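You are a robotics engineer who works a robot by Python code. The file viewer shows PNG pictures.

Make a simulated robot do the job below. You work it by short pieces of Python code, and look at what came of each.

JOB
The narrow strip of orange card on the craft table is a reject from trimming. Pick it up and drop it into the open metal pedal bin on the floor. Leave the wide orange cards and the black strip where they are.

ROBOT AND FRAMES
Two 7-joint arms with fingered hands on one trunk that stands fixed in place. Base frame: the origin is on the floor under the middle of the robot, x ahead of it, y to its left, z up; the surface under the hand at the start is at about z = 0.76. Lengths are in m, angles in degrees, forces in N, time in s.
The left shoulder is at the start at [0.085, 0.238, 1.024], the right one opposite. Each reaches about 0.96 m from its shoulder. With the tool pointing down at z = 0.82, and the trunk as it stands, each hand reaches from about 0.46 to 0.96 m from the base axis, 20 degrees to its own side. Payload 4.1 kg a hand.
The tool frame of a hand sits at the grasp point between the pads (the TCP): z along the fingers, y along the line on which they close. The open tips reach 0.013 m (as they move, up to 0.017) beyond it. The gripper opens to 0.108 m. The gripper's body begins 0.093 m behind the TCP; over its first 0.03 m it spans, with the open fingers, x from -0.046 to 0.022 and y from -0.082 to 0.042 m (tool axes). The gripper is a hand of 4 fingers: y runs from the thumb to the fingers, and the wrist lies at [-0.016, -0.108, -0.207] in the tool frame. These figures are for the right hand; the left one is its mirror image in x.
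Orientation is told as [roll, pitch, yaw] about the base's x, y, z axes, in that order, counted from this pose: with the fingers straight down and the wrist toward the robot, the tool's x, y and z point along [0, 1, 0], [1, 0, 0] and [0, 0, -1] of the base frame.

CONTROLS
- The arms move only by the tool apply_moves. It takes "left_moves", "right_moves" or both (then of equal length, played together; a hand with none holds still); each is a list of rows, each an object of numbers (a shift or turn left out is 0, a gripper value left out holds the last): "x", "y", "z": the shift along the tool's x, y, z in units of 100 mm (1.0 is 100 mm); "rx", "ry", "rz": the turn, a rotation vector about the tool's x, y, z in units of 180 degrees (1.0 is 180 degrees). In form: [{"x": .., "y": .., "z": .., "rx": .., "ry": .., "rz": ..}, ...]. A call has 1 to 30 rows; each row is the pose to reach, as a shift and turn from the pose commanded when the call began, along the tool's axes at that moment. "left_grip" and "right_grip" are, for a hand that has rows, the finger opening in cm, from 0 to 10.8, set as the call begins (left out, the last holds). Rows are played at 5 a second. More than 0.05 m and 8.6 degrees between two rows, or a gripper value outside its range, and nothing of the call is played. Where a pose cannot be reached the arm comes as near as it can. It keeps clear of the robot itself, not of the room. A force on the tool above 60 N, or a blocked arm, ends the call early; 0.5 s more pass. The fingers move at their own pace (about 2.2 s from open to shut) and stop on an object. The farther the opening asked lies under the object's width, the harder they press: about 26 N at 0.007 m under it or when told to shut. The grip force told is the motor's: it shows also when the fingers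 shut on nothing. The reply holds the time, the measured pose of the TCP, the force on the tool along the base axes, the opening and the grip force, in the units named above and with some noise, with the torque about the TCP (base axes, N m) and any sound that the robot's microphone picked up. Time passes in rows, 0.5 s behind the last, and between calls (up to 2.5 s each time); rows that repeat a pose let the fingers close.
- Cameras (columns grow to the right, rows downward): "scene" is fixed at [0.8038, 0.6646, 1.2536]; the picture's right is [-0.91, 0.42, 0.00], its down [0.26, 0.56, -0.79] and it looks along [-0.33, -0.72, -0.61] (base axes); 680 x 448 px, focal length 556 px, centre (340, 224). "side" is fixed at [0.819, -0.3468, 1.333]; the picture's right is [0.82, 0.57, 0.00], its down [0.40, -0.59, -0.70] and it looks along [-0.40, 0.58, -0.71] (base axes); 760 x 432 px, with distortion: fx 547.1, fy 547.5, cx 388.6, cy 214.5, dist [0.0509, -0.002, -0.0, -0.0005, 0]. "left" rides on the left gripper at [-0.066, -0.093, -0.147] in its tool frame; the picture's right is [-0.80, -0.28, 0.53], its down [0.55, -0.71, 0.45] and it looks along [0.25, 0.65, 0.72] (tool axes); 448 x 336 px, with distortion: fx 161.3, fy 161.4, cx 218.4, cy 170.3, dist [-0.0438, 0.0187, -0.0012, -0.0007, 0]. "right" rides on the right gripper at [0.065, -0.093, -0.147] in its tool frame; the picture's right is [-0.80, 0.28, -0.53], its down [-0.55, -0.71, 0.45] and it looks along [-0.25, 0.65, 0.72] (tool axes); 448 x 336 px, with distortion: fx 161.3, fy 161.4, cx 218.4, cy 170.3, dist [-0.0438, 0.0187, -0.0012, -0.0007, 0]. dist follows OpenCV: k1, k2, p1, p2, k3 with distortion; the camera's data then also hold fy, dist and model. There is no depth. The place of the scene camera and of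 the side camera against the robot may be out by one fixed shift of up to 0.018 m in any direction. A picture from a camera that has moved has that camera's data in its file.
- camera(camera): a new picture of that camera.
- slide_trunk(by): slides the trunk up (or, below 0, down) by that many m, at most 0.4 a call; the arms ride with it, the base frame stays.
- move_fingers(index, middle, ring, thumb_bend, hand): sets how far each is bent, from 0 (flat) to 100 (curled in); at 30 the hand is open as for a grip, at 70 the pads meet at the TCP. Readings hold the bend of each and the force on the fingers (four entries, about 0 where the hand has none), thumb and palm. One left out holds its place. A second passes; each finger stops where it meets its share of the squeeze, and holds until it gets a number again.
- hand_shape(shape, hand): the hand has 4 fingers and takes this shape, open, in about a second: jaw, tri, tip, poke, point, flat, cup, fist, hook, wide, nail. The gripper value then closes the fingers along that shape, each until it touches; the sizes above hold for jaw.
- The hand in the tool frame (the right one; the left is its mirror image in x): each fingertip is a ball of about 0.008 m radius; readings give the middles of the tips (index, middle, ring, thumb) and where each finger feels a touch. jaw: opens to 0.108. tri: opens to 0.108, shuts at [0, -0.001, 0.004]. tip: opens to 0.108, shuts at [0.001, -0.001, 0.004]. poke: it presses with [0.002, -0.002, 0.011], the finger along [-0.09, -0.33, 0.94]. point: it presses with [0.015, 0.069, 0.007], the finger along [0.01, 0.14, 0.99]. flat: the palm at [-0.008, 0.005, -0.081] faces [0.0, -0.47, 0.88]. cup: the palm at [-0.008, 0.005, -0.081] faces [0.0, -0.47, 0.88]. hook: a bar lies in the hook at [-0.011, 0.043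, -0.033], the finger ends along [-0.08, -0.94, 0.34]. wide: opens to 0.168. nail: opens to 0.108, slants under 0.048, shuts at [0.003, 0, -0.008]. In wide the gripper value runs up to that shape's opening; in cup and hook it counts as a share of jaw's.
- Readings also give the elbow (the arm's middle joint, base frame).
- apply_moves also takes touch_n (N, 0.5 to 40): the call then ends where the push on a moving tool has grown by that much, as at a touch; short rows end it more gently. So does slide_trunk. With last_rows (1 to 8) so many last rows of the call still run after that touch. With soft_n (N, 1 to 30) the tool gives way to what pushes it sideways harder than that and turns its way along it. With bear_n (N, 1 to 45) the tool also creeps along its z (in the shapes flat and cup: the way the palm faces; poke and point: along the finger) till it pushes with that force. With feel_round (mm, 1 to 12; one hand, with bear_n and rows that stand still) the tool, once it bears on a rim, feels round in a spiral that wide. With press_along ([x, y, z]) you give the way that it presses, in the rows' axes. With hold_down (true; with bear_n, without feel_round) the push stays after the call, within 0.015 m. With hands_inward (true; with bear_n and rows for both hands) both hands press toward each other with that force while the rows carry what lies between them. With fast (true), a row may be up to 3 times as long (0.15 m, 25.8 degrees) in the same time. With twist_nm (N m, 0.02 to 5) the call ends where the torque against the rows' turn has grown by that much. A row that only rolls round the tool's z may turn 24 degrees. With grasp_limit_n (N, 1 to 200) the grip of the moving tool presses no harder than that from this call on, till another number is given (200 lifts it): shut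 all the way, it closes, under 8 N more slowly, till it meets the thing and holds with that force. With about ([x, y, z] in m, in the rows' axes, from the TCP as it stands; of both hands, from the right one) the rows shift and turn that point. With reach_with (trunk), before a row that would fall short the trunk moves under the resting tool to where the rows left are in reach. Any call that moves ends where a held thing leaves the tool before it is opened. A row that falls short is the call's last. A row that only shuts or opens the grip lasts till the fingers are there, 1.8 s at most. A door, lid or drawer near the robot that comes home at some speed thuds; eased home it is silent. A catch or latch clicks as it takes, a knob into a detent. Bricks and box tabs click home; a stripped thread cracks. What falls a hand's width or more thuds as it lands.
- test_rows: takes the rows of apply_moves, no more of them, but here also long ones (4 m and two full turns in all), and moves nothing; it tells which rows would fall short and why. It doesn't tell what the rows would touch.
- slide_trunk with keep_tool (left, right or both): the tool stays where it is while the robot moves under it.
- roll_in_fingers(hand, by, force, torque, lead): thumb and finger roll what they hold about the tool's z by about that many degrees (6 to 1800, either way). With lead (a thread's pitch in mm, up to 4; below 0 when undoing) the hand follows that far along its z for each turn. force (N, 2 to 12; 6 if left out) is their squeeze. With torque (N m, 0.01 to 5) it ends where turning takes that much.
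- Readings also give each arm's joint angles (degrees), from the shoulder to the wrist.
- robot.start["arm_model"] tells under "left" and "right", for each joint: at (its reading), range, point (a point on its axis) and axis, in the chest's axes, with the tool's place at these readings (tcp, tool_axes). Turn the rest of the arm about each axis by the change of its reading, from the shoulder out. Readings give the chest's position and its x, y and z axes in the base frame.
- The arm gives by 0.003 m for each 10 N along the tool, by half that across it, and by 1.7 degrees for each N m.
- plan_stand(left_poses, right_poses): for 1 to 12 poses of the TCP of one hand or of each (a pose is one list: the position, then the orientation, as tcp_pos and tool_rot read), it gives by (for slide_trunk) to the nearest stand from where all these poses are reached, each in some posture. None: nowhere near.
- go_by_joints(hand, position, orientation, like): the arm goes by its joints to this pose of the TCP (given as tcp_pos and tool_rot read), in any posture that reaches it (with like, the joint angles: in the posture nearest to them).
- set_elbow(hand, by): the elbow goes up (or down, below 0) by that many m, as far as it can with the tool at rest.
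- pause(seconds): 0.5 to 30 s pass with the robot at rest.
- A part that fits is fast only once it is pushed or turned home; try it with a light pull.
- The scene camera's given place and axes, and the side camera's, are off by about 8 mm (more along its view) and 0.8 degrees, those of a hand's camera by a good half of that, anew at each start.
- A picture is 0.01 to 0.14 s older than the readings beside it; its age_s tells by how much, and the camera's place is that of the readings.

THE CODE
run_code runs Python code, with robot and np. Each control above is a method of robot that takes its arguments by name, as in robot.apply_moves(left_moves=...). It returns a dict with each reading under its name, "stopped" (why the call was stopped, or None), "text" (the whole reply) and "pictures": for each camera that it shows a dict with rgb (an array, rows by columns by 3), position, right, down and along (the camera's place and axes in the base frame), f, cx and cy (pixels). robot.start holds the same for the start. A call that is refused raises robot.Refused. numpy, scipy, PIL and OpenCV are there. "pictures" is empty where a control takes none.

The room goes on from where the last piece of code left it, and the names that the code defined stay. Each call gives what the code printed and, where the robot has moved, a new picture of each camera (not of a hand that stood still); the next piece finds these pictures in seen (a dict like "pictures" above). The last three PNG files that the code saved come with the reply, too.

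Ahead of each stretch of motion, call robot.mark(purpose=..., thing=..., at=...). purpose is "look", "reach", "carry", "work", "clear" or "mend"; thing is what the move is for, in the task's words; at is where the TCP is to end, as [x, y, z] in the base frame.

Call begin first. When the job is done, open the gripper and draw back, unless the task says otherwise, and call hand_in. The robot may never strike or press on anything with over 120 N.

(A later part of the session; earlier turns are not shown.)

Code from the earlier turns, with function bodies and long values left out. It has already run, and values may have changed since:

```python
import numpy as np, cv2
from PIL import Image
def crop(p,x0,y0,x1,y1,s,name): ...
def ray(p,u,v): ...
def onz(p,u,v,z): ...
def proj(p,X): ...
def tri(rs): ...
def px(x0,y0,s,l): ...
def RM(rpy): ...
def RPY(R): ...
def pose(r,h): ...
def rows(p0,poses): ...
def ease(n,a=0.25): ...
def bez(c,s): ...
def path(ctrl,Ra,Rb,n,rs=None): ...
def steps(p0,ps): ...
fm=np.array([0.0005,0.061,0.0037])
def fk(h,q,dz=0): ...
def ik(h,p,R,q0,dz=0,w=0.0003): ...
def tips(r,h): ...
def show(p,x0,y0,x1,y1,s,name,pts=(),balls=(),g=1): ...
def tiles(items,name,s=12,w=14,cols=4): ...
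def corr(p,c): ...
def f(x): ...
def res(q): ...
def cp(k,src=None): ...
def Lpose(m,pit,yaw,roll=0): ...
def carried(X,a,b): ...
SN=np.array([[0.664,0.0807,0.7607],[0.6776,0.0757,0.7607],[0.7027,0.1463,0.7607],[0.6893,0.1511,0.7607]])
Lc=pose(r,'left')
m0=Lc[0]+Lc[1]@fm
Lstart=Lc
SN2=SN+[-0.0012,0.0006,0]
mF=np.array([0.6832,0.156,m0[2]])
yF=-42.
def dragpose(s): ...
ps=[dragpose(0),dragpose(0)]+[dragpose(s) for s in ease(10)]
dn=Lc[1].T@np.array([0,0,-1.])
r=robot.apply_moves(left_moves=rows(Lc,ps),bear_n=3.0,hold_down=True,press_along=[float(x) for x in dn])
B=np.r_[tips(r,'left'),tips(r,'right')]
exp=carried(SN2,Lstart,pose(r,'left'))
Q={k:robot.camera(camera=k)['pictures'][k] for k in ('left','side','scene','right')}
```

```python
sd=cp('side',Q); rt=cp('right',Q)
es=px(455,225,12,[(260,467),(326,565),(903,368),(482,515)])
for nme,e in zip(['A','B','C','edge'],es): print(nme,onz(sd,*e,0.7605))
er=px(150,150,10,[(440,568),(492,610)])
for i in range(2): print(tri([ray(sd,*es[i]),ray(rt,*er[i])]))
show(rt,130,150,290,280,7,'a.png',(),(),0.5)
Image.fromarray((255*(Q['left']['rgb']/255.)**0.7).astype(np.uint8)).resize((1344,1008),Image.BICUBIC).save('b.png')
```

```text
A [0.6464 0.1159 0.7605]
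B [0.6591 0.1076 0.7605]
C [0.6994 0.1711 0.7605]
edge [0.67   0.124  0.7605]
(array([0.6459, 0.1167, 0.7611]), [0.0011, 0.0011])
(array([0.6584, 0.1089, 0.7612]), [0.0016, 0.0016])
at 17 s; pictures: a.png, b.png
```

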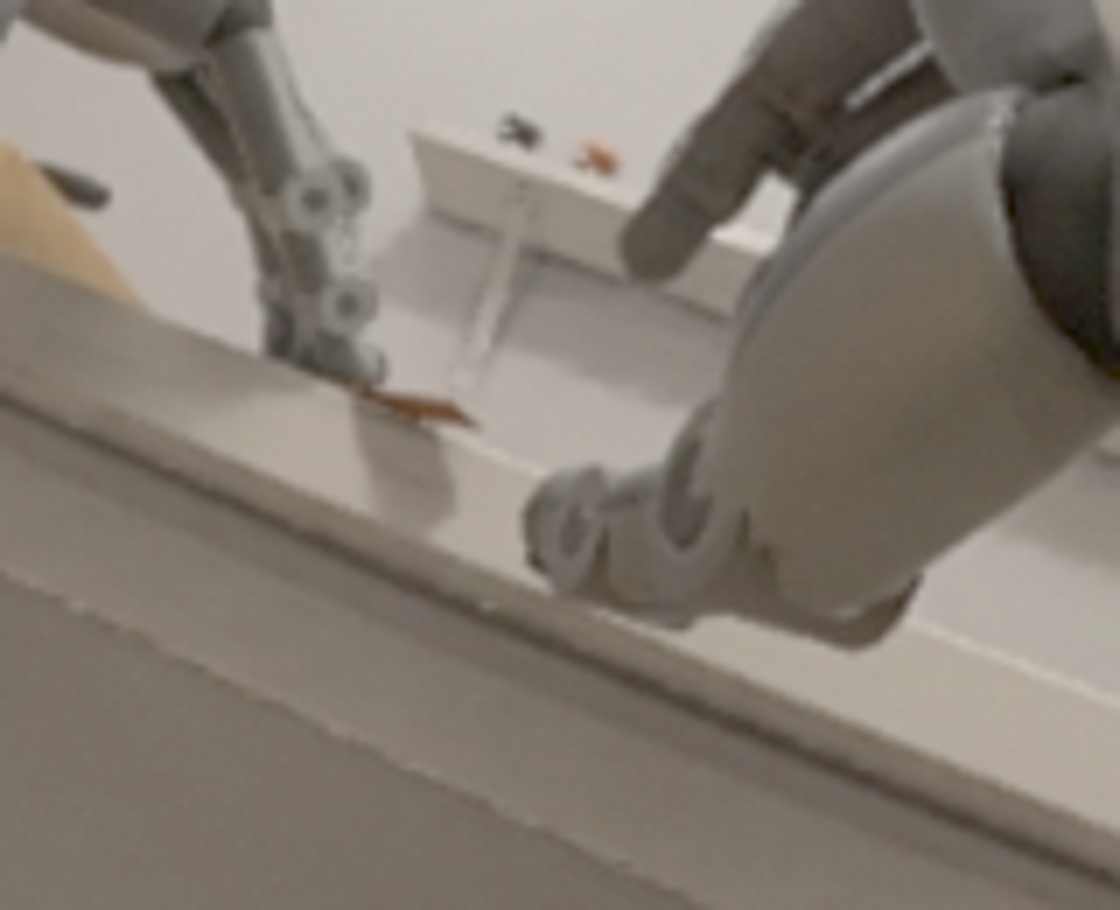

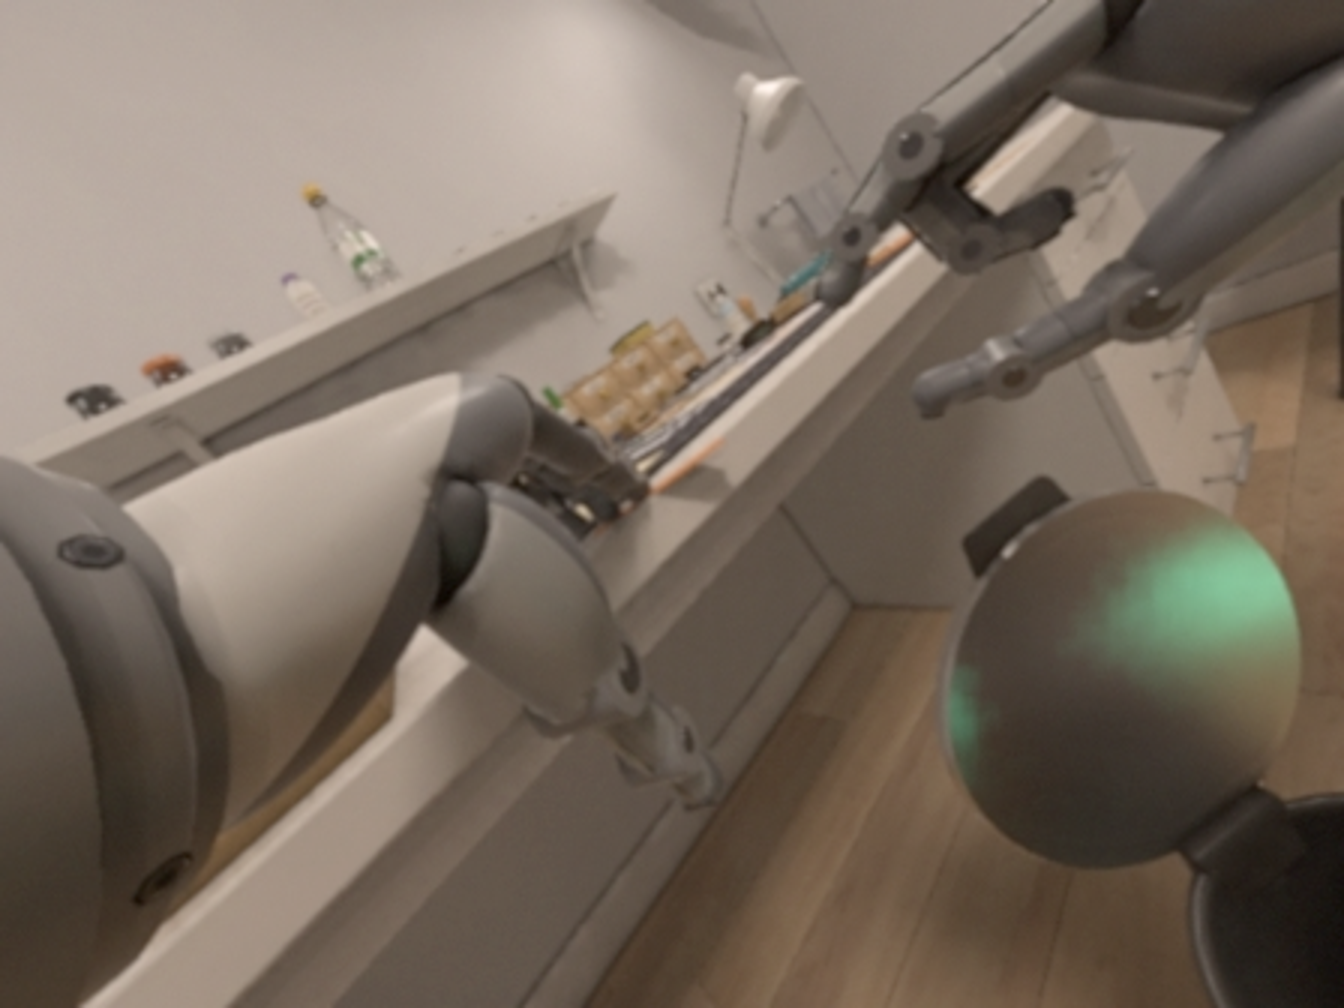

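```python
Rc=pose(r,'right')
RR=RM([0,-86,30]); shut=np.array([0.0005,-0.0005,0.004])
pinch=np.array([0.6553,0.1193,0.7605]); tgt=pinch-RR@shut; print(tgt)
ps=path([Rc[0],tgt],Rc[1],RR,7,rs=lambda s:s*1.3)
t=robot.test_rows(right_moves=rows(Rc,ps)); print(t['text'])
if t['text'].startswith('every row'):
    robot.mark(purpose="reach",thing="narrow strip of orange card",at=[float(x) for x in tgt])
    r=robot.apply_moves(right_moves=rows(Rc,ps),right_grip=2.2)
    print(r['text']); print(tips(r,'right'))
```

```text
[0.6521 0.1169 0.7613]
every row is in reach
right fingertips at the last pose, as now bent (base frame): [[0.657, 0.12, 0.788], [0.612, 0.083, 0.76], [0.613, 0.063, 0.758], [0.654, 0.115, 0.733]]
time: 18.9
left_tcp_pos: [0.6447, 0.1926, 0.7319]
left_tool_rot: [0.4, -36.6, -42.1]
left_force: [-1.1, -0.2, 1.1]
left_still pressing with: 3
left_ft_torque: [-0.08, -0.12, 0.0]
left_gripper_width: 0.1054
left_grasp_force: 0.1
left_shape: jaw
left_bend: [30.0, 30.0, 30.0, 31.0]
left_finger forces: [0.7, 1.7, 0.0, 0.1, 0.1, 0.0]
left_fingertips: [[-0.0094, 0.0626, 0.0046], [0.01, 0.0616, 0.0038], [0.0281, 0.0614, -0.0006], [0.0071, -0.0606, 0.0016]]
left_touch: [[-0.0086, 0.0582, 0.009], [0.0107, 0.0577, 0.0088], -, -]
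left_joint angles: [25.1, 60.1, -46.1, 114.4, 20.6, -13.9, 39.2]
left_elbow: [0.2237, 0.5469, 0.8455]
right_tcp_pos: [0.6537, 0.1147, 0.7595]
right_tool_rot: [-0.5, -85.9, 30.6]
right_force: [-0.4, 0.9, 0.2]
right_ft_torque: [0.0, -0.04, 0.03]
right_gripper_width: 0.0222
right_grasp_force: 0.1
right_shape: tip
right_bend: [61.0, 93.0, 95.0, 62.0]
right_finger forces: [0.0, 0.1, 0.0, 0.0, 0.0, 0.1]
right_fingertips: [[-0.0003, 0.0185, 0.0039], [-0.0085, -0.0047, -0.0504], [-0.0272, -0.0075, -0.0602], [-0.0005, -0.0183, 0.0026]]
right_joint angles: [46.7, 20.3, -78.2, 72.6, -94.1, -63.9, 143.3]
right_elbow: [0.3706, -0.3026, 0.7747]
right joints allow a turn about the tool's z of: [100.0, -100.0]
trunk travel left (down, up): [-0.524, 0.416]
chest position: [0.0036, 0.0019, 1.0177]
chest axes: [[1.0, 0.0001, -0.0035], [-0.0001, 1.0, -0.0012], [0.0035, 0.0012, 1.0]]
[[0.6584 0.1171 0.7777]
 [0.6142 0.082  0.7584]
 [0.6149 0.0608 0.7563]
 [0.6551 0.1149 0.7411]]
at 19 s; pictures: scene, right, side
```

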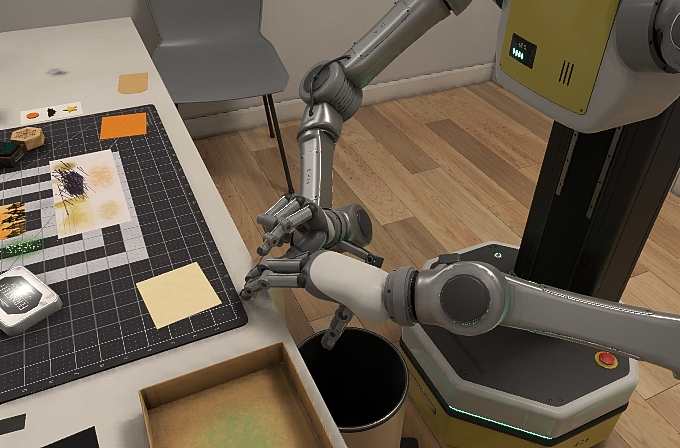

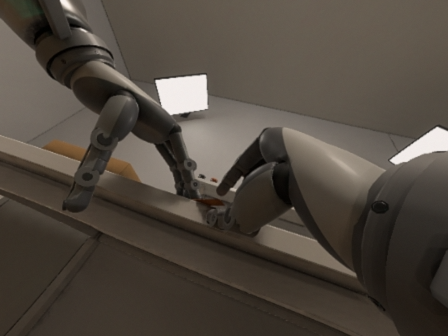

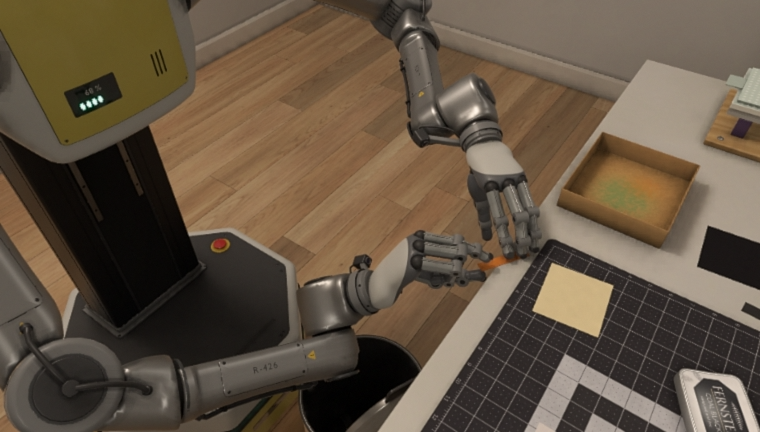

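```python
B=np.r_[tips(r,'left'),tips(r,'right')]
Q={k:robot.camera(camera=k)['pictures'][k] for k in ('left','side','scene','right')}
AB=np.array([[0.6462,0.1163,0.7605],[0.6588,0.108,0.7605],pinch])
show(cp('right',Q),170,140,270,230,10,'a.png',AB,B[[4,7]],0.6)
show(cp('side',Q),445,220,545,300,12,'b.png',AB,B[[4,7]],0.7)
show(cp('left',Q),190,105,290,185,10,'c.png',AB,B[[4,7]],0.7)
```

```text
at 19 s; pictures: a.png, b.png, c.png
```

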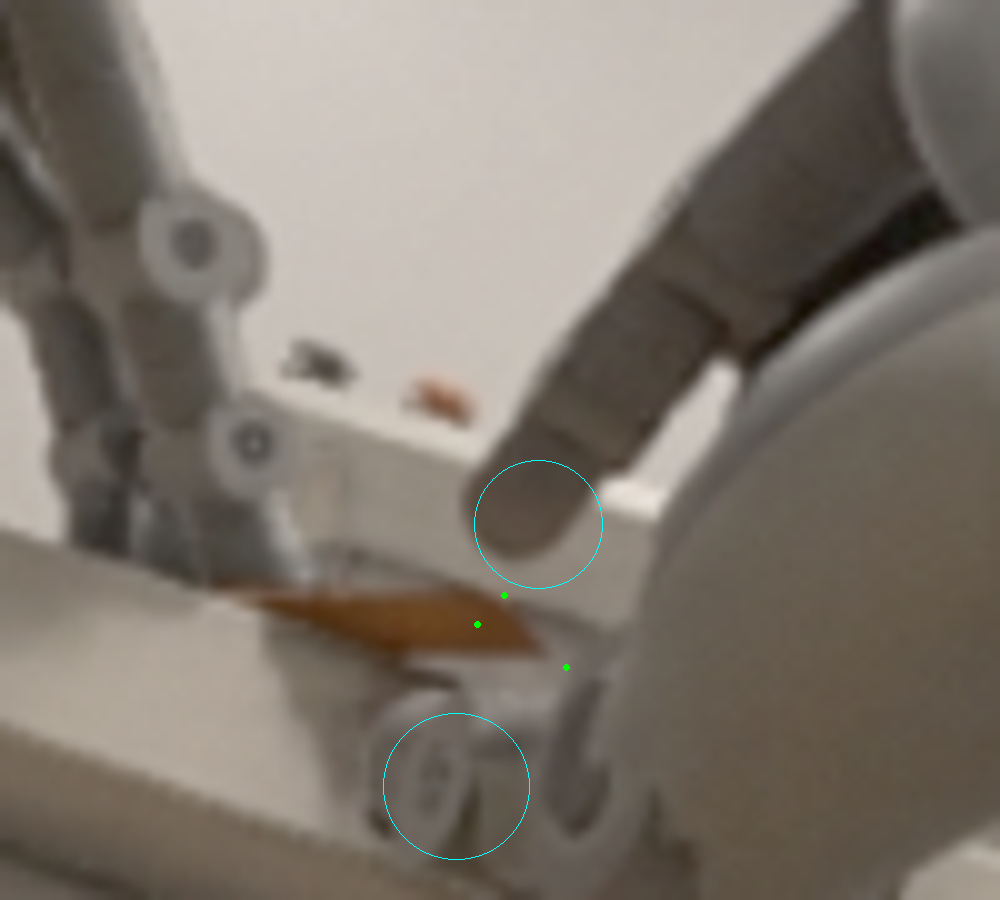

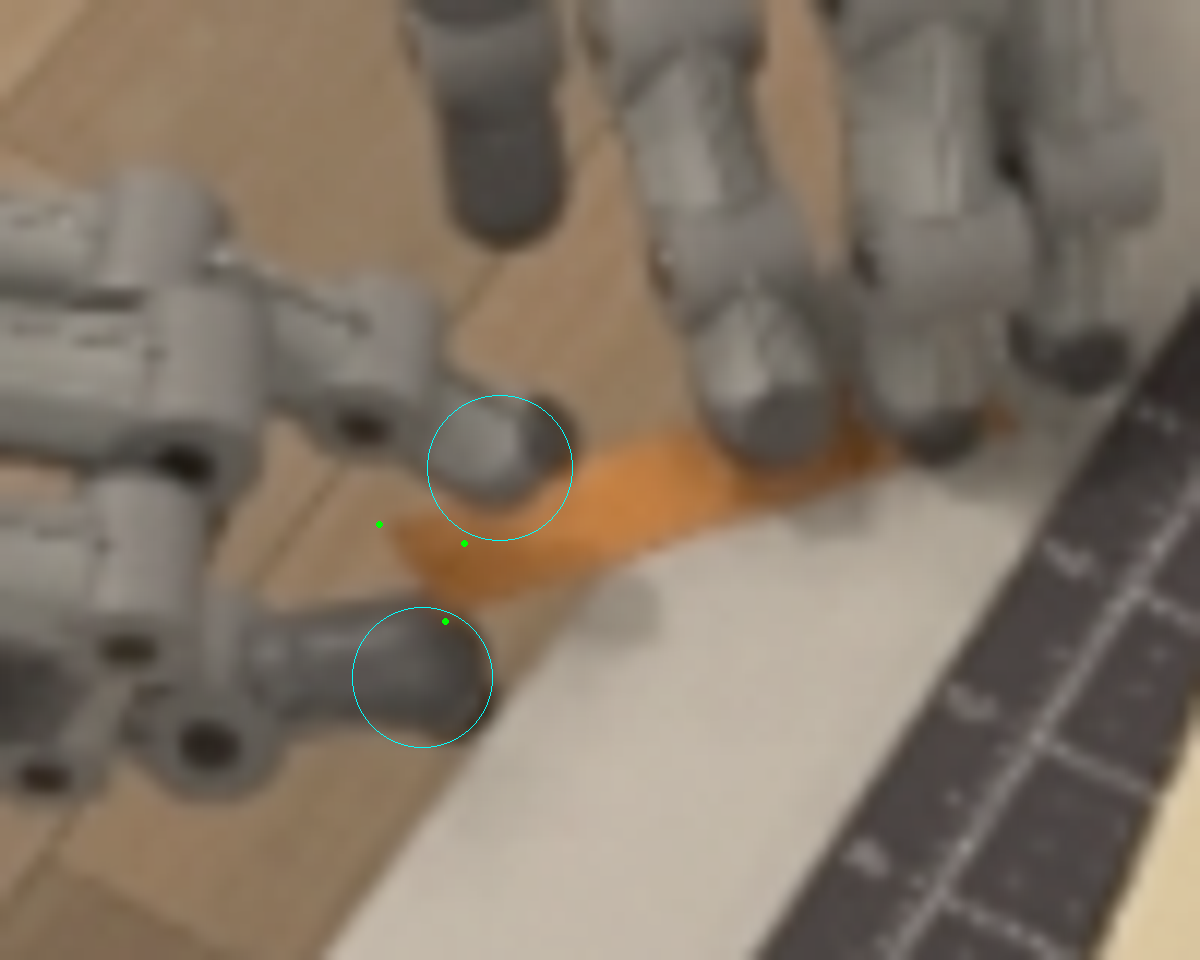

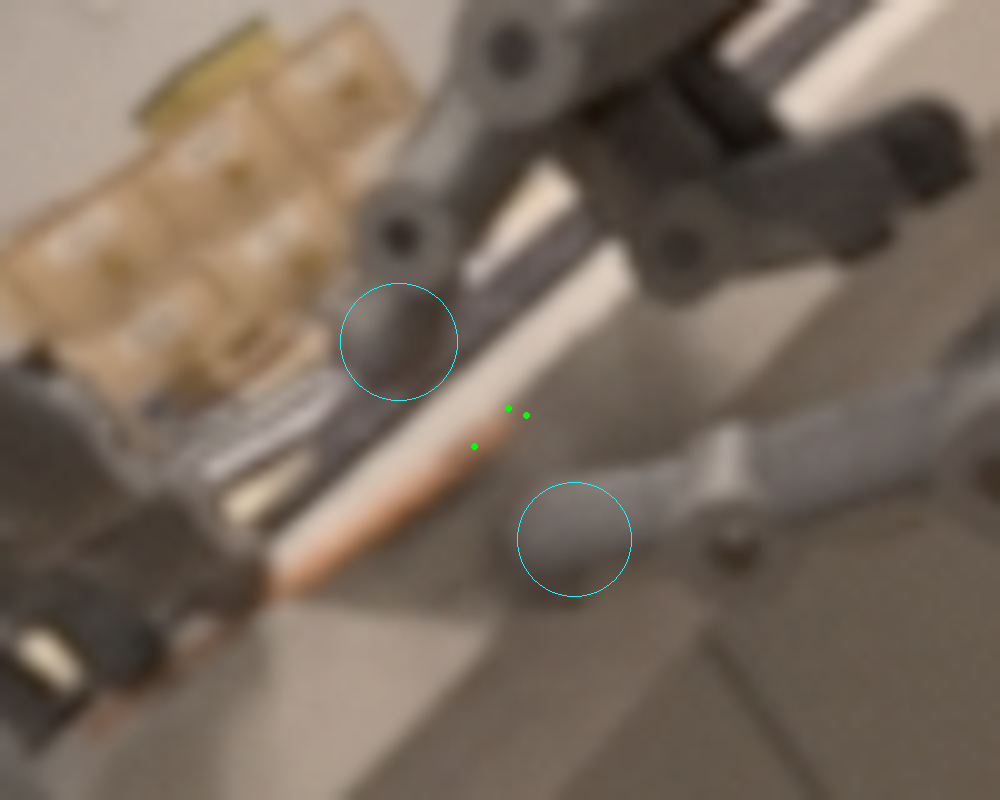

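```python
Rc=pose(r,'right')
g=(Rc[0]+[-0.001,0.0025,0.001],Rc[1])
robot.mark(purpose="reach",thing="narrow strip of orange card",at=[float(x) for x in g[0]])
r=robot.apply_moves(right_moves=rows(Rc,[g]*5),right_grip=0.0,grasp_limit_n=6.0)
print(r['text']); print(tips(r,'right'))
```

```text
time: 20.3
left_tcp_pos: [0.6448, 0.1925, 0.7317]
left_tool_rot: [0.4, -36.6, -42.1]
left_force: [-0.1, 1.2, 3.4]
left_mean force: [-0.25, 0.14, 2.27]
left_still pressing with: 3
left_ft_torque: [-0.09, -0.1, 0.04]
left_gripper_width: 0.104
left_grasp_force: 0.1
left_shape: jaw
left_bend: [31.0, 30.0, 30.0, 31.0]
left_finger forces: [1.4, 1.3, 0.0, 0.1, 0.1, 0.0]
left_fingertips: [[-0.0087, 0.0615, 0.0041], [0.0104, 0.0617, 0.0042], [0.0281, 0.0614, -0.0006], [0.0071, -0.0606, 0.0016]]
left_touch: [[-0.0089, 0.0579, 0.0088], [0.0101, 0.0584, 0.0085], -, -]
left_joint angles: [25.0, 60.0, -46.0, 114.4, 20.5, -14.0, 39.2]
left_elbow: [0.2257, 0.5513, 0.8445]
right_tcp_pos: [0.6511, 0.1184, 0.7615]
right_tool_rot: [-0.1, -86.0, 30.3]
right_force: [-0.5, -0.1, 1.8]
right_mean force: [-0.05, -0.39, 0.21]
right_ft_torque: [0.01, 0.01, -0.03]
right_gripper_width: 0.0
right_grasp_force: 5.5
right_shape: tip
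right_bend: [68.0, 93.0, 95.0, 70.0]
right_finger forces: [5.1, 0.0, 0.1, 0.0, 2.9, 0.0]
right_fingertips: [[0.0019, 0.0037, 0.0042], [-0.0085, -0.0047, -0.0504], [-0.0272, -0.0075, -0.0602], [0.0006, -0.0089, 0.0041]]
right_touch: [[0.0025, -0.0013, 0.0052], -, -, [0.0006, -0.0022, 0.0032]]
right_joint angles: [46.7, 20.0, -78.1, 72.8, -94.0, -63.9, 142.8]
right_elbow: [0.3683, -0.3013, 0.7728]
right joints allow a turn about the tool's z of: [100.0, -100.0]
trunk travel left (down, up): [-0.524, 0.416]
chest position: [0.0034, 0.0018, 1.0178]
chest axes: [[1.0, 0.0, -0.0032], [0.0, 1.0, -0.0012], [0.0032, 0.0012, 1.0]]
[[0.654  0.1223 0.7649]
 [0.6116 0.0856 0.7603]
 [0.6124 0.0644 0.7582]
 [0.6538 0.1207 0.7523]]
at 20 s; pictures: scene, right, side
```

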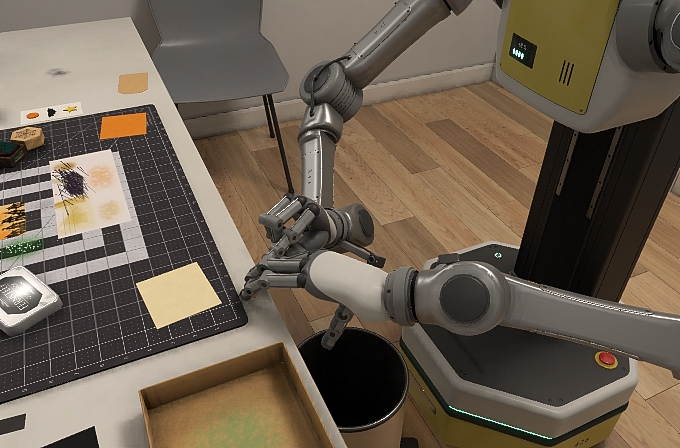

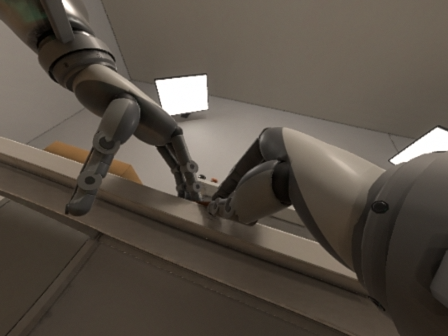

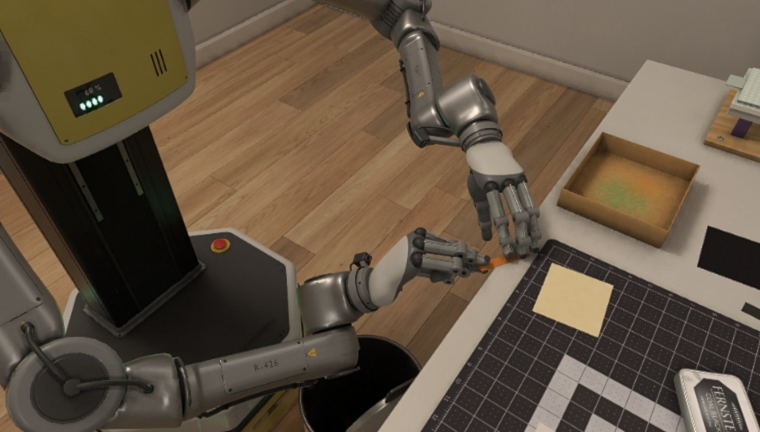

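```python
B=np.r_[tips(r,'left'),tips(r,'right')]
Q={k:robot.camera(camera=k)['pictures'][k] for k in ('left','side','scene','right')}
show(cp('right',Q),170,140,270,230,10,'a.png',(),(),0.6)
show(cp('side',Q),445,220,545,300,12,'b.png',(),(),0.7)
show(cp('left',Q),190,105,290,185,10,'c.png',(),(),0.7)
```

```text
at 20 s; pictures: a.png, b.png, c.png
```

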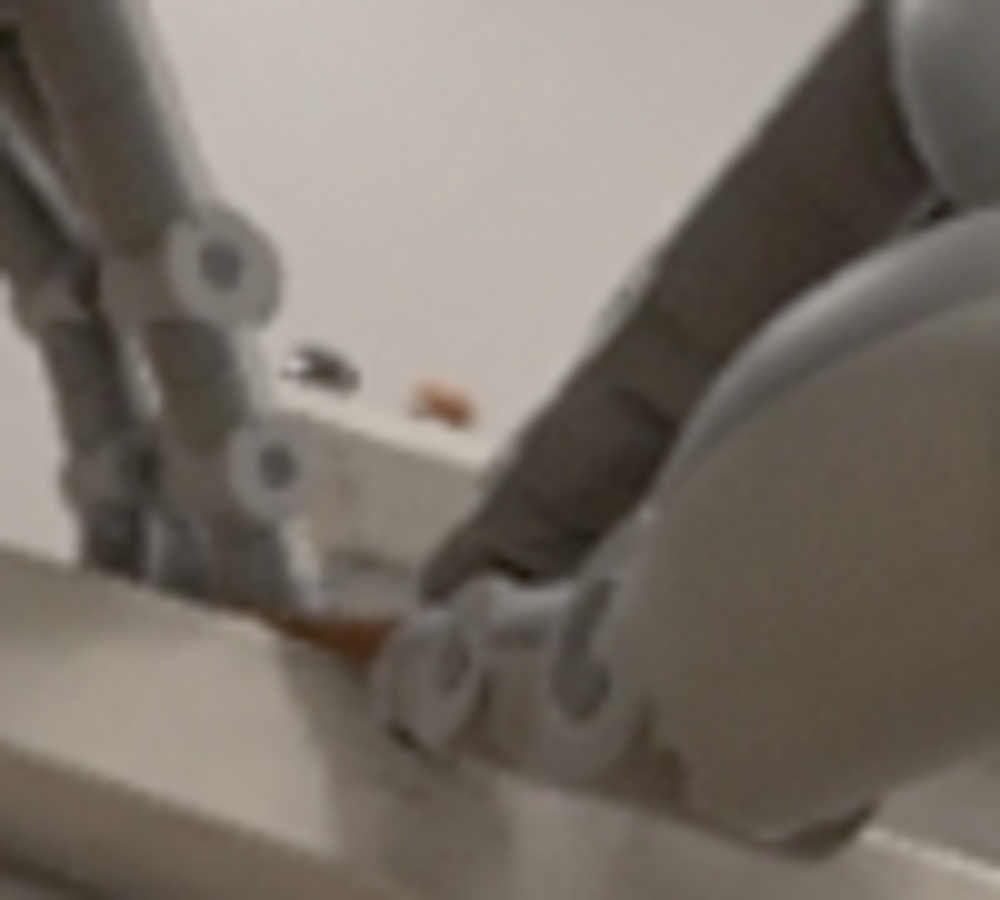

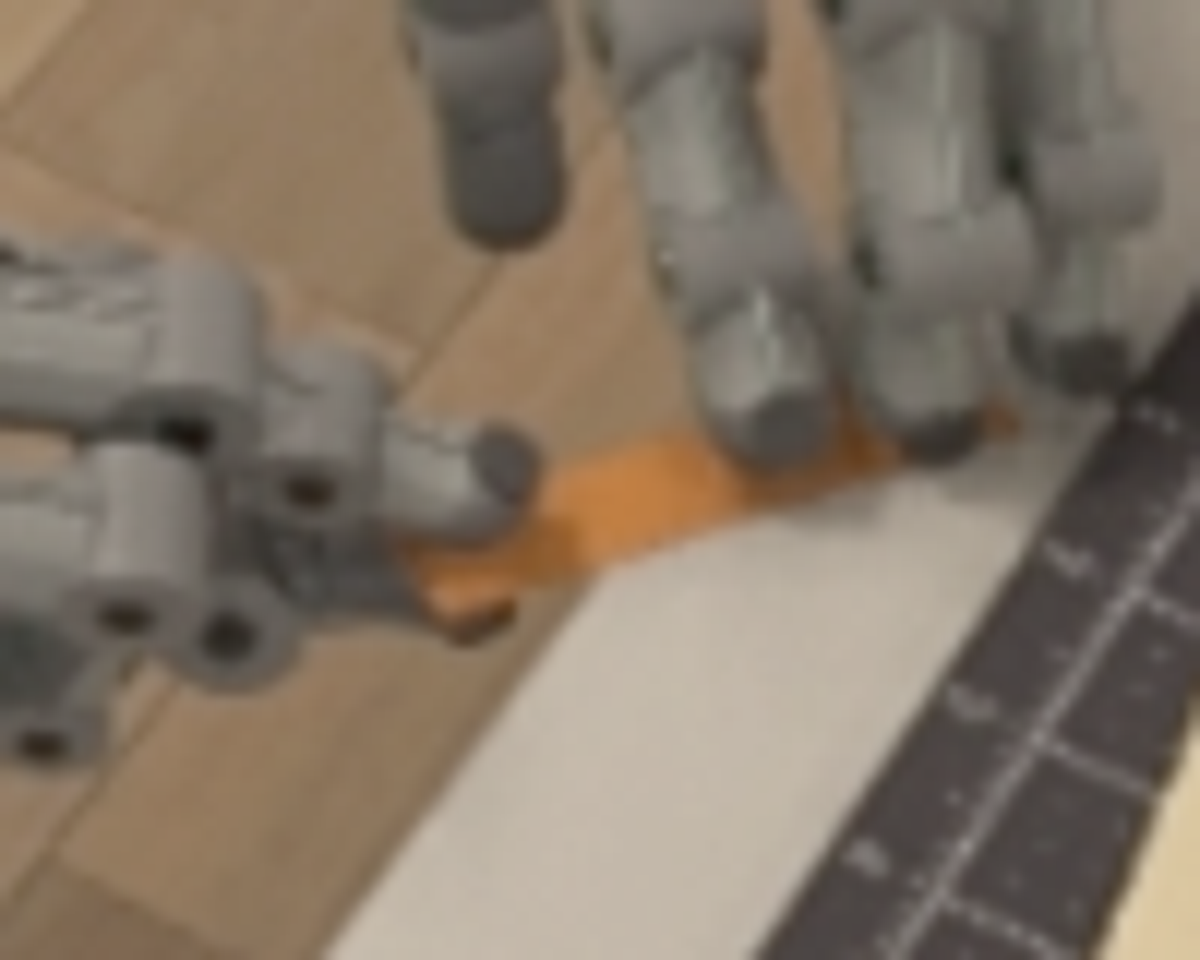

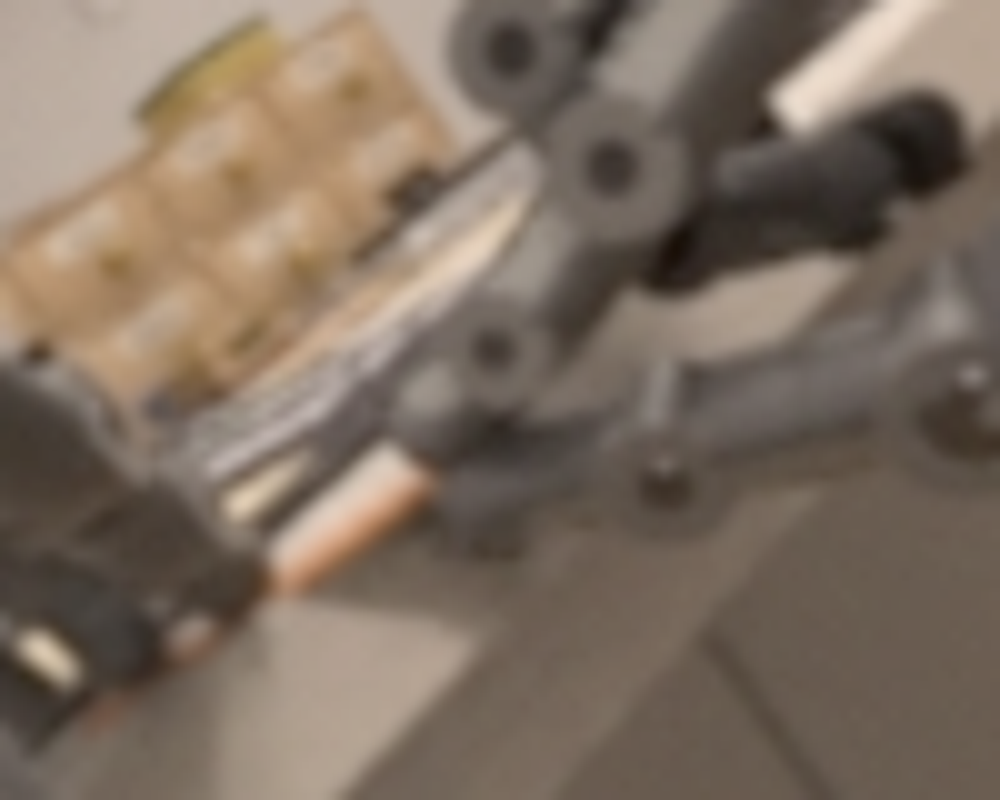

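```python
Lc=pose(r,'left'); Rc=pose(r,'right')
Lend=np.array([0.55,0.30,0.92]); RLe=RM([0,0,-8])
Lp=path([Lc[0],Lc[0]+[0,0.005,0.09],[0.59,0.27,0.88],Lend],Lc[1],RLe,10,rs=lambda s:(s-0.1)/0.9)
up=Rc[0]+[0,0,0.022]
Rp=[Rc,Rc,Rc]+[(Rc[0]+(up-Rc[0])*s,Rc[1]) for s in ease(7)]
print(steps(Lc,Lp))
for (p,R),(q,_) in zip(Lp,Rp): print(p+R@np.array([-0.009,0.061,0.004]),q[2].round(4))
t=robot.test_rows(left_moves=rows(Lc,Lp),right_moves=rows(Rc,Rp)); print(t['text'])
if t['text'].startswith('every row'):
    robot.mark(purpose="carry",thing="narrow strip of orange card",at=[float(x) for x in up])
    r=robot.apply_moves(left_moves=rows(Lc,Lp),right_moves=rows(Rc,Rp))
    print(r['text'])
```

```text
(np.float64(0.031144480115765823), np.float64(6.717250220176038))
[0.6766 0.1524 0.7762] 0.7615
[0.6757 0.1572 0.7983] 0.7615
[0.6744 0.1688 0.8224] 0.7615
[0.6692 0.1845 0.8438] 0.7632
[0.6609 0.2031 0.8625] 0.7668
[0.6502 0.2233 0.8788] 0.7706
[0.6377 0.2439 0.8928] 0.7744
[0.6243 0.2635 0.9048] 0.7783
[0.6139 0.2769 0.9127] 0.7818
[0.6092 0.2826 0.916 ] 0.7835
every row is in reach
left fingertips at the last pose, as now bent (base frame): [[0.609, 0.28, 0.917], [0.613, 0.299, 0.917], [0.616, 0.317, 0.921], [0.491, 0.313, 0.92]]
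right fingertips at the last pose, as now bent (base frame): [[0.654, 0.123, 0.788], [0.611, 0.086, 0.783], [0.612, 0.066, 0.78], [0.653, 0.122, 0.775]]
time: 23.5
left_tcp_pos: [0.5499, 0.2963, 0.9211]
left_tool_rot: [0.1, 0.5, -7.9]
left_force: [1.5, -0.1, 0.7]
left_ft_torque: [0.0, 0.02, 0.02]
left_gripper_width: 0.1055
left_grasp_force: 0.0
left_shape: jaw
left_bend: [30.0, 30.0, 30.0, 31.0]
left_finger forces: [0.1, 0.0, 0.0, 0.0, 0.0, 0.0]
left_fingertips: [[-0.0096, 0.0599, 0.0039], [0.0104, 0.0617, 0.0042], [0.0281, 0.0614, -0.0006], [0.0071, -0.0606, 0.0016]]
left_joint angles: [58.5, 86.9, -43.7, 137.8, 70.5, -74.4, 61.7]
left_elbow: [0.2278, 0.5874, 1.0732]
right_tcp_pos: [0.6507, 0.1191, 0.784]
right_tool_rot: [-0.5, -85.9, 30.6]
right_force: [-0.2, 0.1, -0.1]
right_ft_torque: [0.01, 0.0, 0.01]
right_gripper_width: 0.0
right_grasp_force: 5.7
right_shape: tip
right_bend: [70.0, 100.0, 100.0, 69.0]
right_finger forces: [5.9, 0.0, 0.0, 0.1, 6.0, 0.0]
right_fingertips: [[0.0018, 0.0027, 0.0044], [-0.0087, -0.003, -0.0634], [-0.027, -0.0056, -0.0709], [0.0009, -0.0093, 0.003]]
right_touch: [[0.0018, -0.002, 0.0037], -, -, [0.001, -0.0029, 0.0035]]
right_joint angles: [47.2, 21.2, -76.8, 76.5, -92.3, -62.2, 139.8]
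right_elbow: [0.3715, -0.3104, 0.777]
left joints allow a turn about the tool's z of: [230.0, -110.0]
right joints allow a turn about the tool's z of: [100.0, -100.0]
trunk travel left (down, up): [-0.524, 0.416]
chest position: [0.0039, 0.0021, 1.0178]
chest axes: [[1.0, 0.0, -0.0037], [0.0, 1.0, -0.0014], [0.0037, 0.0014, 1.0]]
at 24 s; pictures: scene, right, left, side
```

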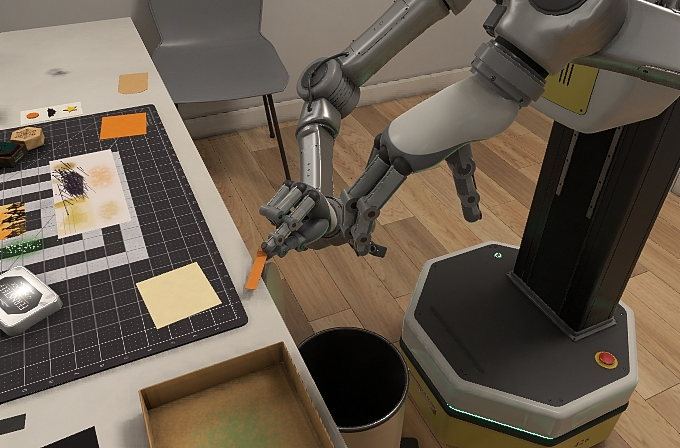

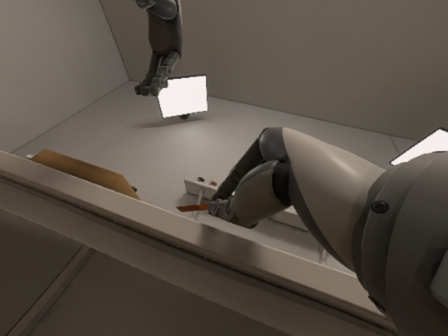

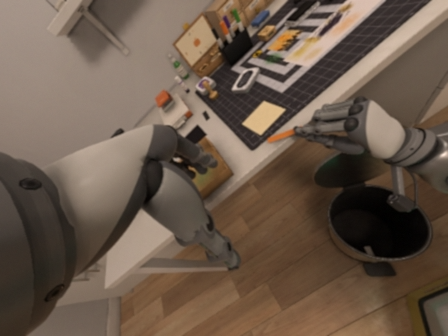

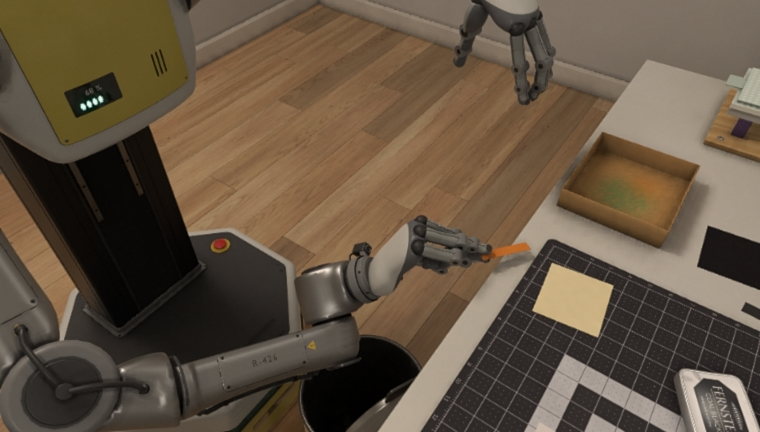

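```python
B=np.r_[tips(r,'left'),tips(r,'right')]
Q={k:robot.camera(camera=k)['pictures'][k] for k in ('left','side','scene','right')}
show(cp('right',Q),160,150,260,240,10,'a.png',(),(),0.6)
show(cp('side',Q),445,210,545,290,12,'b.png',(),B[[4,7]],0.7)
show(cp('scene',Q),225,220,315,300,12,'c.png',(),B[[4,7]],0.7)
```

```text
at 24 s; pictures: a.png, b.png, c.png
```

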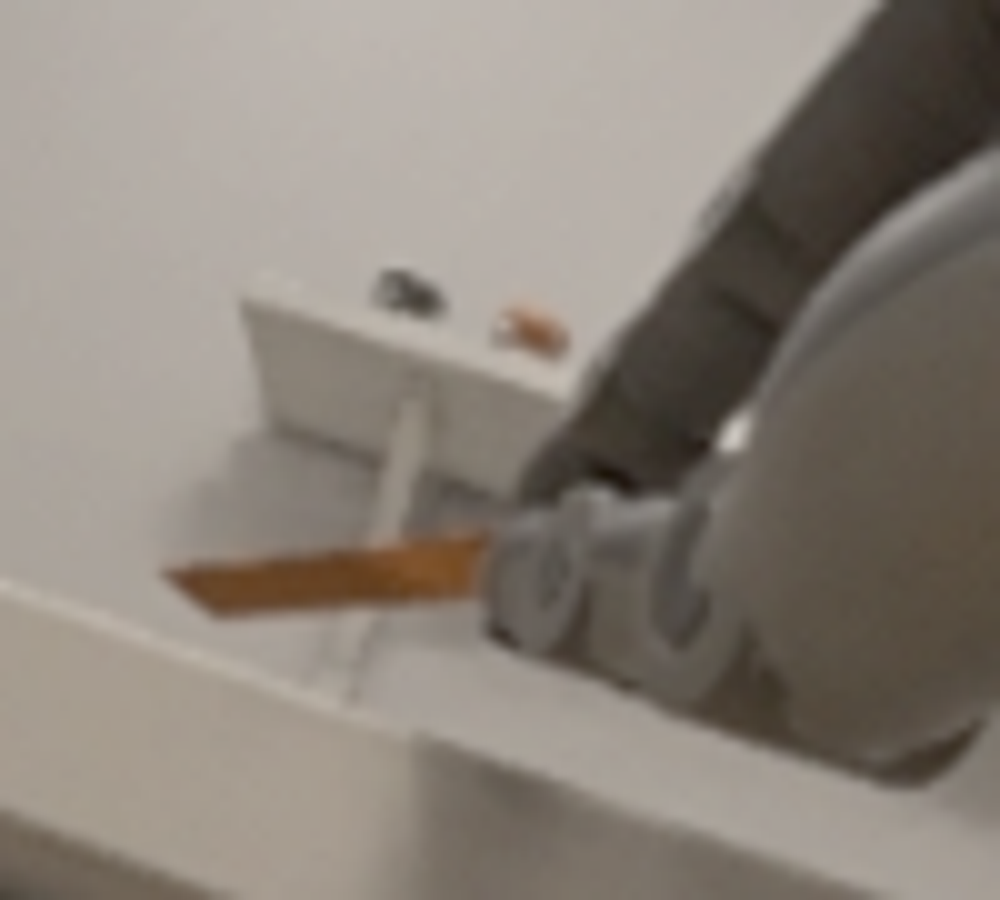

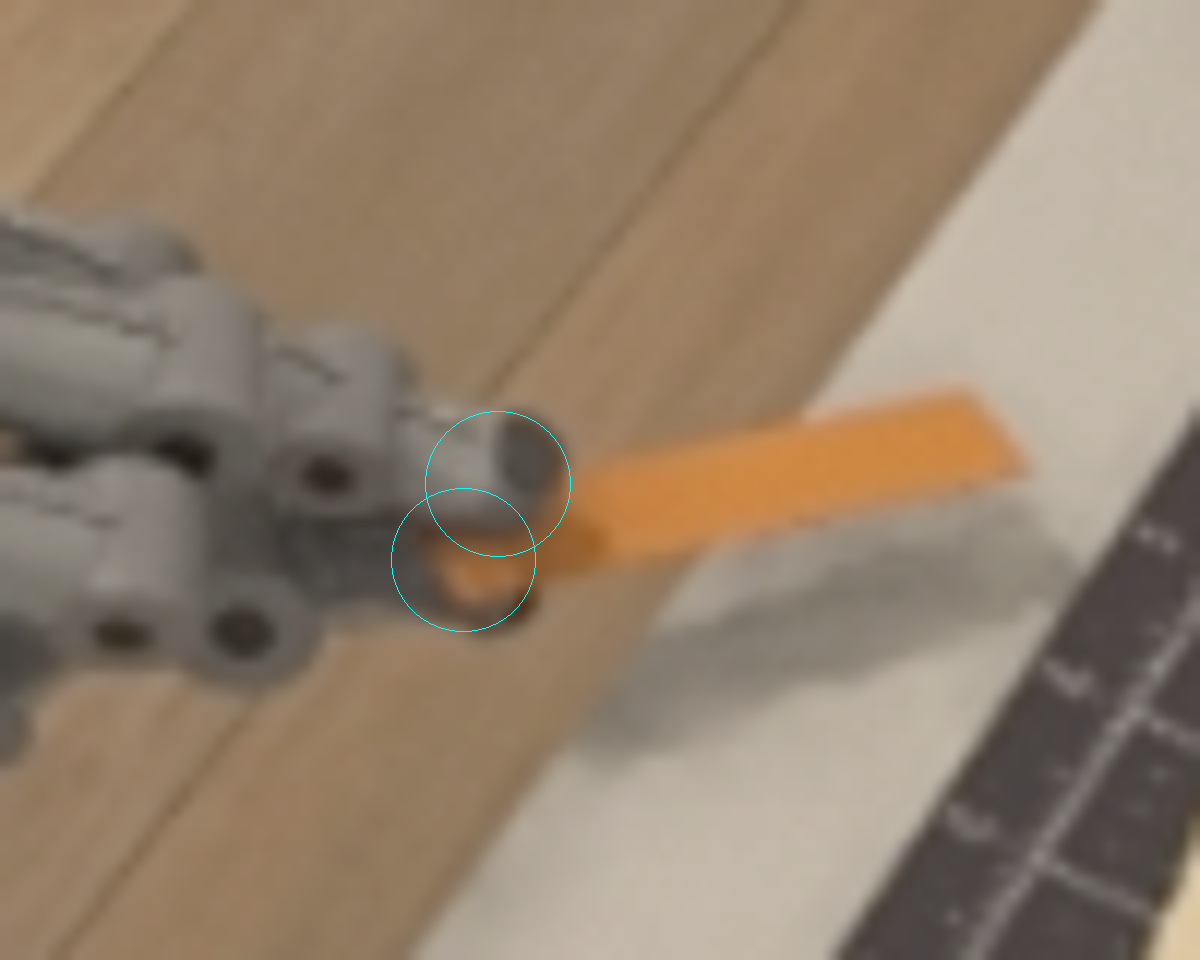

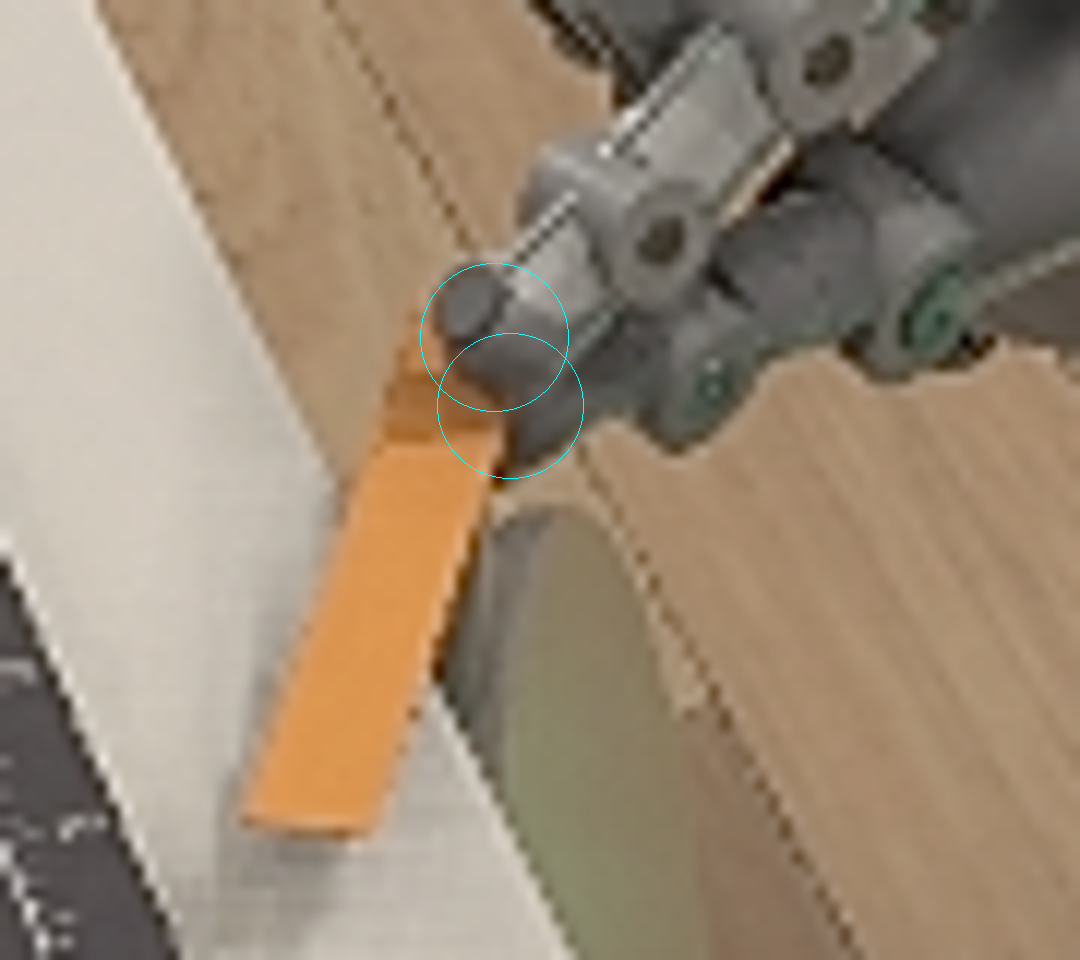

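```python
Rc=pose(r,'right')
far=tri([ray(cp('side',Q),*px(445,210,12,[(1000,428)])[0]),ray(cp('scene',Q),*px(225,220,12,[(306,830)])[0])])[0]
ft=Rc[1].T@(far-Rc[0]); print(far,ft)
drop=np.array([0.489,0.040,0.375]); RD=RM([0,-10,30])
Rp=path([Rc[0],[0.53,0.085,0.795],[0.483,0.042,0.66],drop],Rc[1],RD,19,rs=lambda s:s*1.1)
print(steps(Rc,Rp))
hp=np.array([ft,[0,0,0.012],[-0.051,0.069,-0.03],[0.025,0.069,-0.03],[-0.051,0.069,-0.09],[-0.051,-0.07,-0.1],[-0.07,-0.108,-0.207],[0.065,-0.093,-0.147]])
nl=np.array([0.92,-0.39,0]); tl=np.array([0.39,0.92,0]); cl=np.array([0.613,-0.003,0.482])
def dlid(X):
    d=X-cl; a=d@nl; rr=max(0,np.hypot(d@tl,d[2])-0.135); return np.hypot(a,rr)
def dtab(X): return np.hypot(max(0,0.67-X[0]),max(0,X[2]-0.76,0.70-X[2]))
def drim(X): return np.hypot(np.hypot(X[0]-0.495,X[1]-0.048)-0.12,max(0,X[2]-0.35))
for p,R in Rp:
    X=p+hp@R.T; print(p,'lid %.3f table %.3f rim %.3f'%(min(map(dlid,X)),min(map(dtab,X)),min(map(drim,X))),X[0])
t=robot.test_rows(right_moves=rows(Rc,Rp)); print(t['text'])
```

```text
[0.6923 0.1744 0.7736] [ 0.027  -0.0058  0.0644]
(np.float64(0.04478343158583437), np.float64(5.362898672087354))
[0.6448 0.1174 0.7844] lid 0.115 table 0.012 rim 0.347 [0.6862 0.1726 0.7725]
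[0.6344 0.1143 0.7846] lid 0.123 table 0.010 rim 0.357 [0.6753 0.1692 0.7699]
[0.6199 0.1097 0.7834] lid 0.135 table 0.011 rim 0.369 [0.6599 0.1641 0.7647]
[0.6022 0.1036 0.7794] lid 0.149 table 0.029 rim 0.384 [0.6407 0.1571 0.7556]
[0.5839 0.0968 0.7714] lid 0.162 table 0.050 rim 0.390 [0.6202 0.149  0.7421]
[0.5673 0.0899 0.7598] lid 0.155 table 0.069 rim 0.376 [0.6011 0.1407 0.7253]
[0.5524 0.0832 0.7445] lid 0.140 table 0.087 rim 0.355 [0.5832 0.1322 0.705 ]
[0.5392 0.0767 0.7256] lid 0.127 table 0.097 rim 0.332 [0.5665 0.1237 0.6815]
[0.5275 0.0705 0.703 ] lid 0.118 table 0.096 rim 0.306 [0.5512 0.1153 0.6547]
[0.5175 0.0646 0.6768] lid 0.115 table 0.099 rim 0.279 [0.537  0.1071 0.6247]
[0.509  0.0592 0.6469] lid 0.111 table 0.103 rim 0.249 [0.5242 0.0991 0.5915]
[0.502  0.0542 0.6134] lid 0.081 table 0.107 rim 0.218 [0.5126 0.0915 0.5551]
[0.4965 0.0499 0.5761] lid 0.060 table 0.125 rim 0.185 [0.5023 0.0844 0.5155]
[0.4925 0.0463 0.5352] lid 0.057 table 0.135 rim 0.152 [0.4933 0.0779 0.4727]
[0.4898 0.0434 0.4906] lid 0.055 table 0.157 rim 0.122 [0.4855 0.072  0.4268]
[0.4887 0.0415 0.448 ] lid 0.053 table 0.187 rim 0.101 [0.4799 0.0676 0.3836]
[0.4885 0.0405 0.4135] lid 0.053 table 0.216 rim 0.096 [0.4797 0.0666 0.3491]
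[0.4887 0.0401 0.3888] lid 0.053 table 0.238 rim 0.091 [0.48   0.0662 0.3244]
[0.489 0.04  0.375] lid 0.052 table 0.250 rim 0.079 [0.4802 0.0661 0.3106]
every row is in reach
right fingertips at the last pose, as now bent (base frame): [[0.492, 0.045, 0.371], [0.482, 0.026, 0.436], [0.488, 0.009, 0.443], [0.482, 0.038, 0.37]]
at 24 s; pictures: scene, side
```

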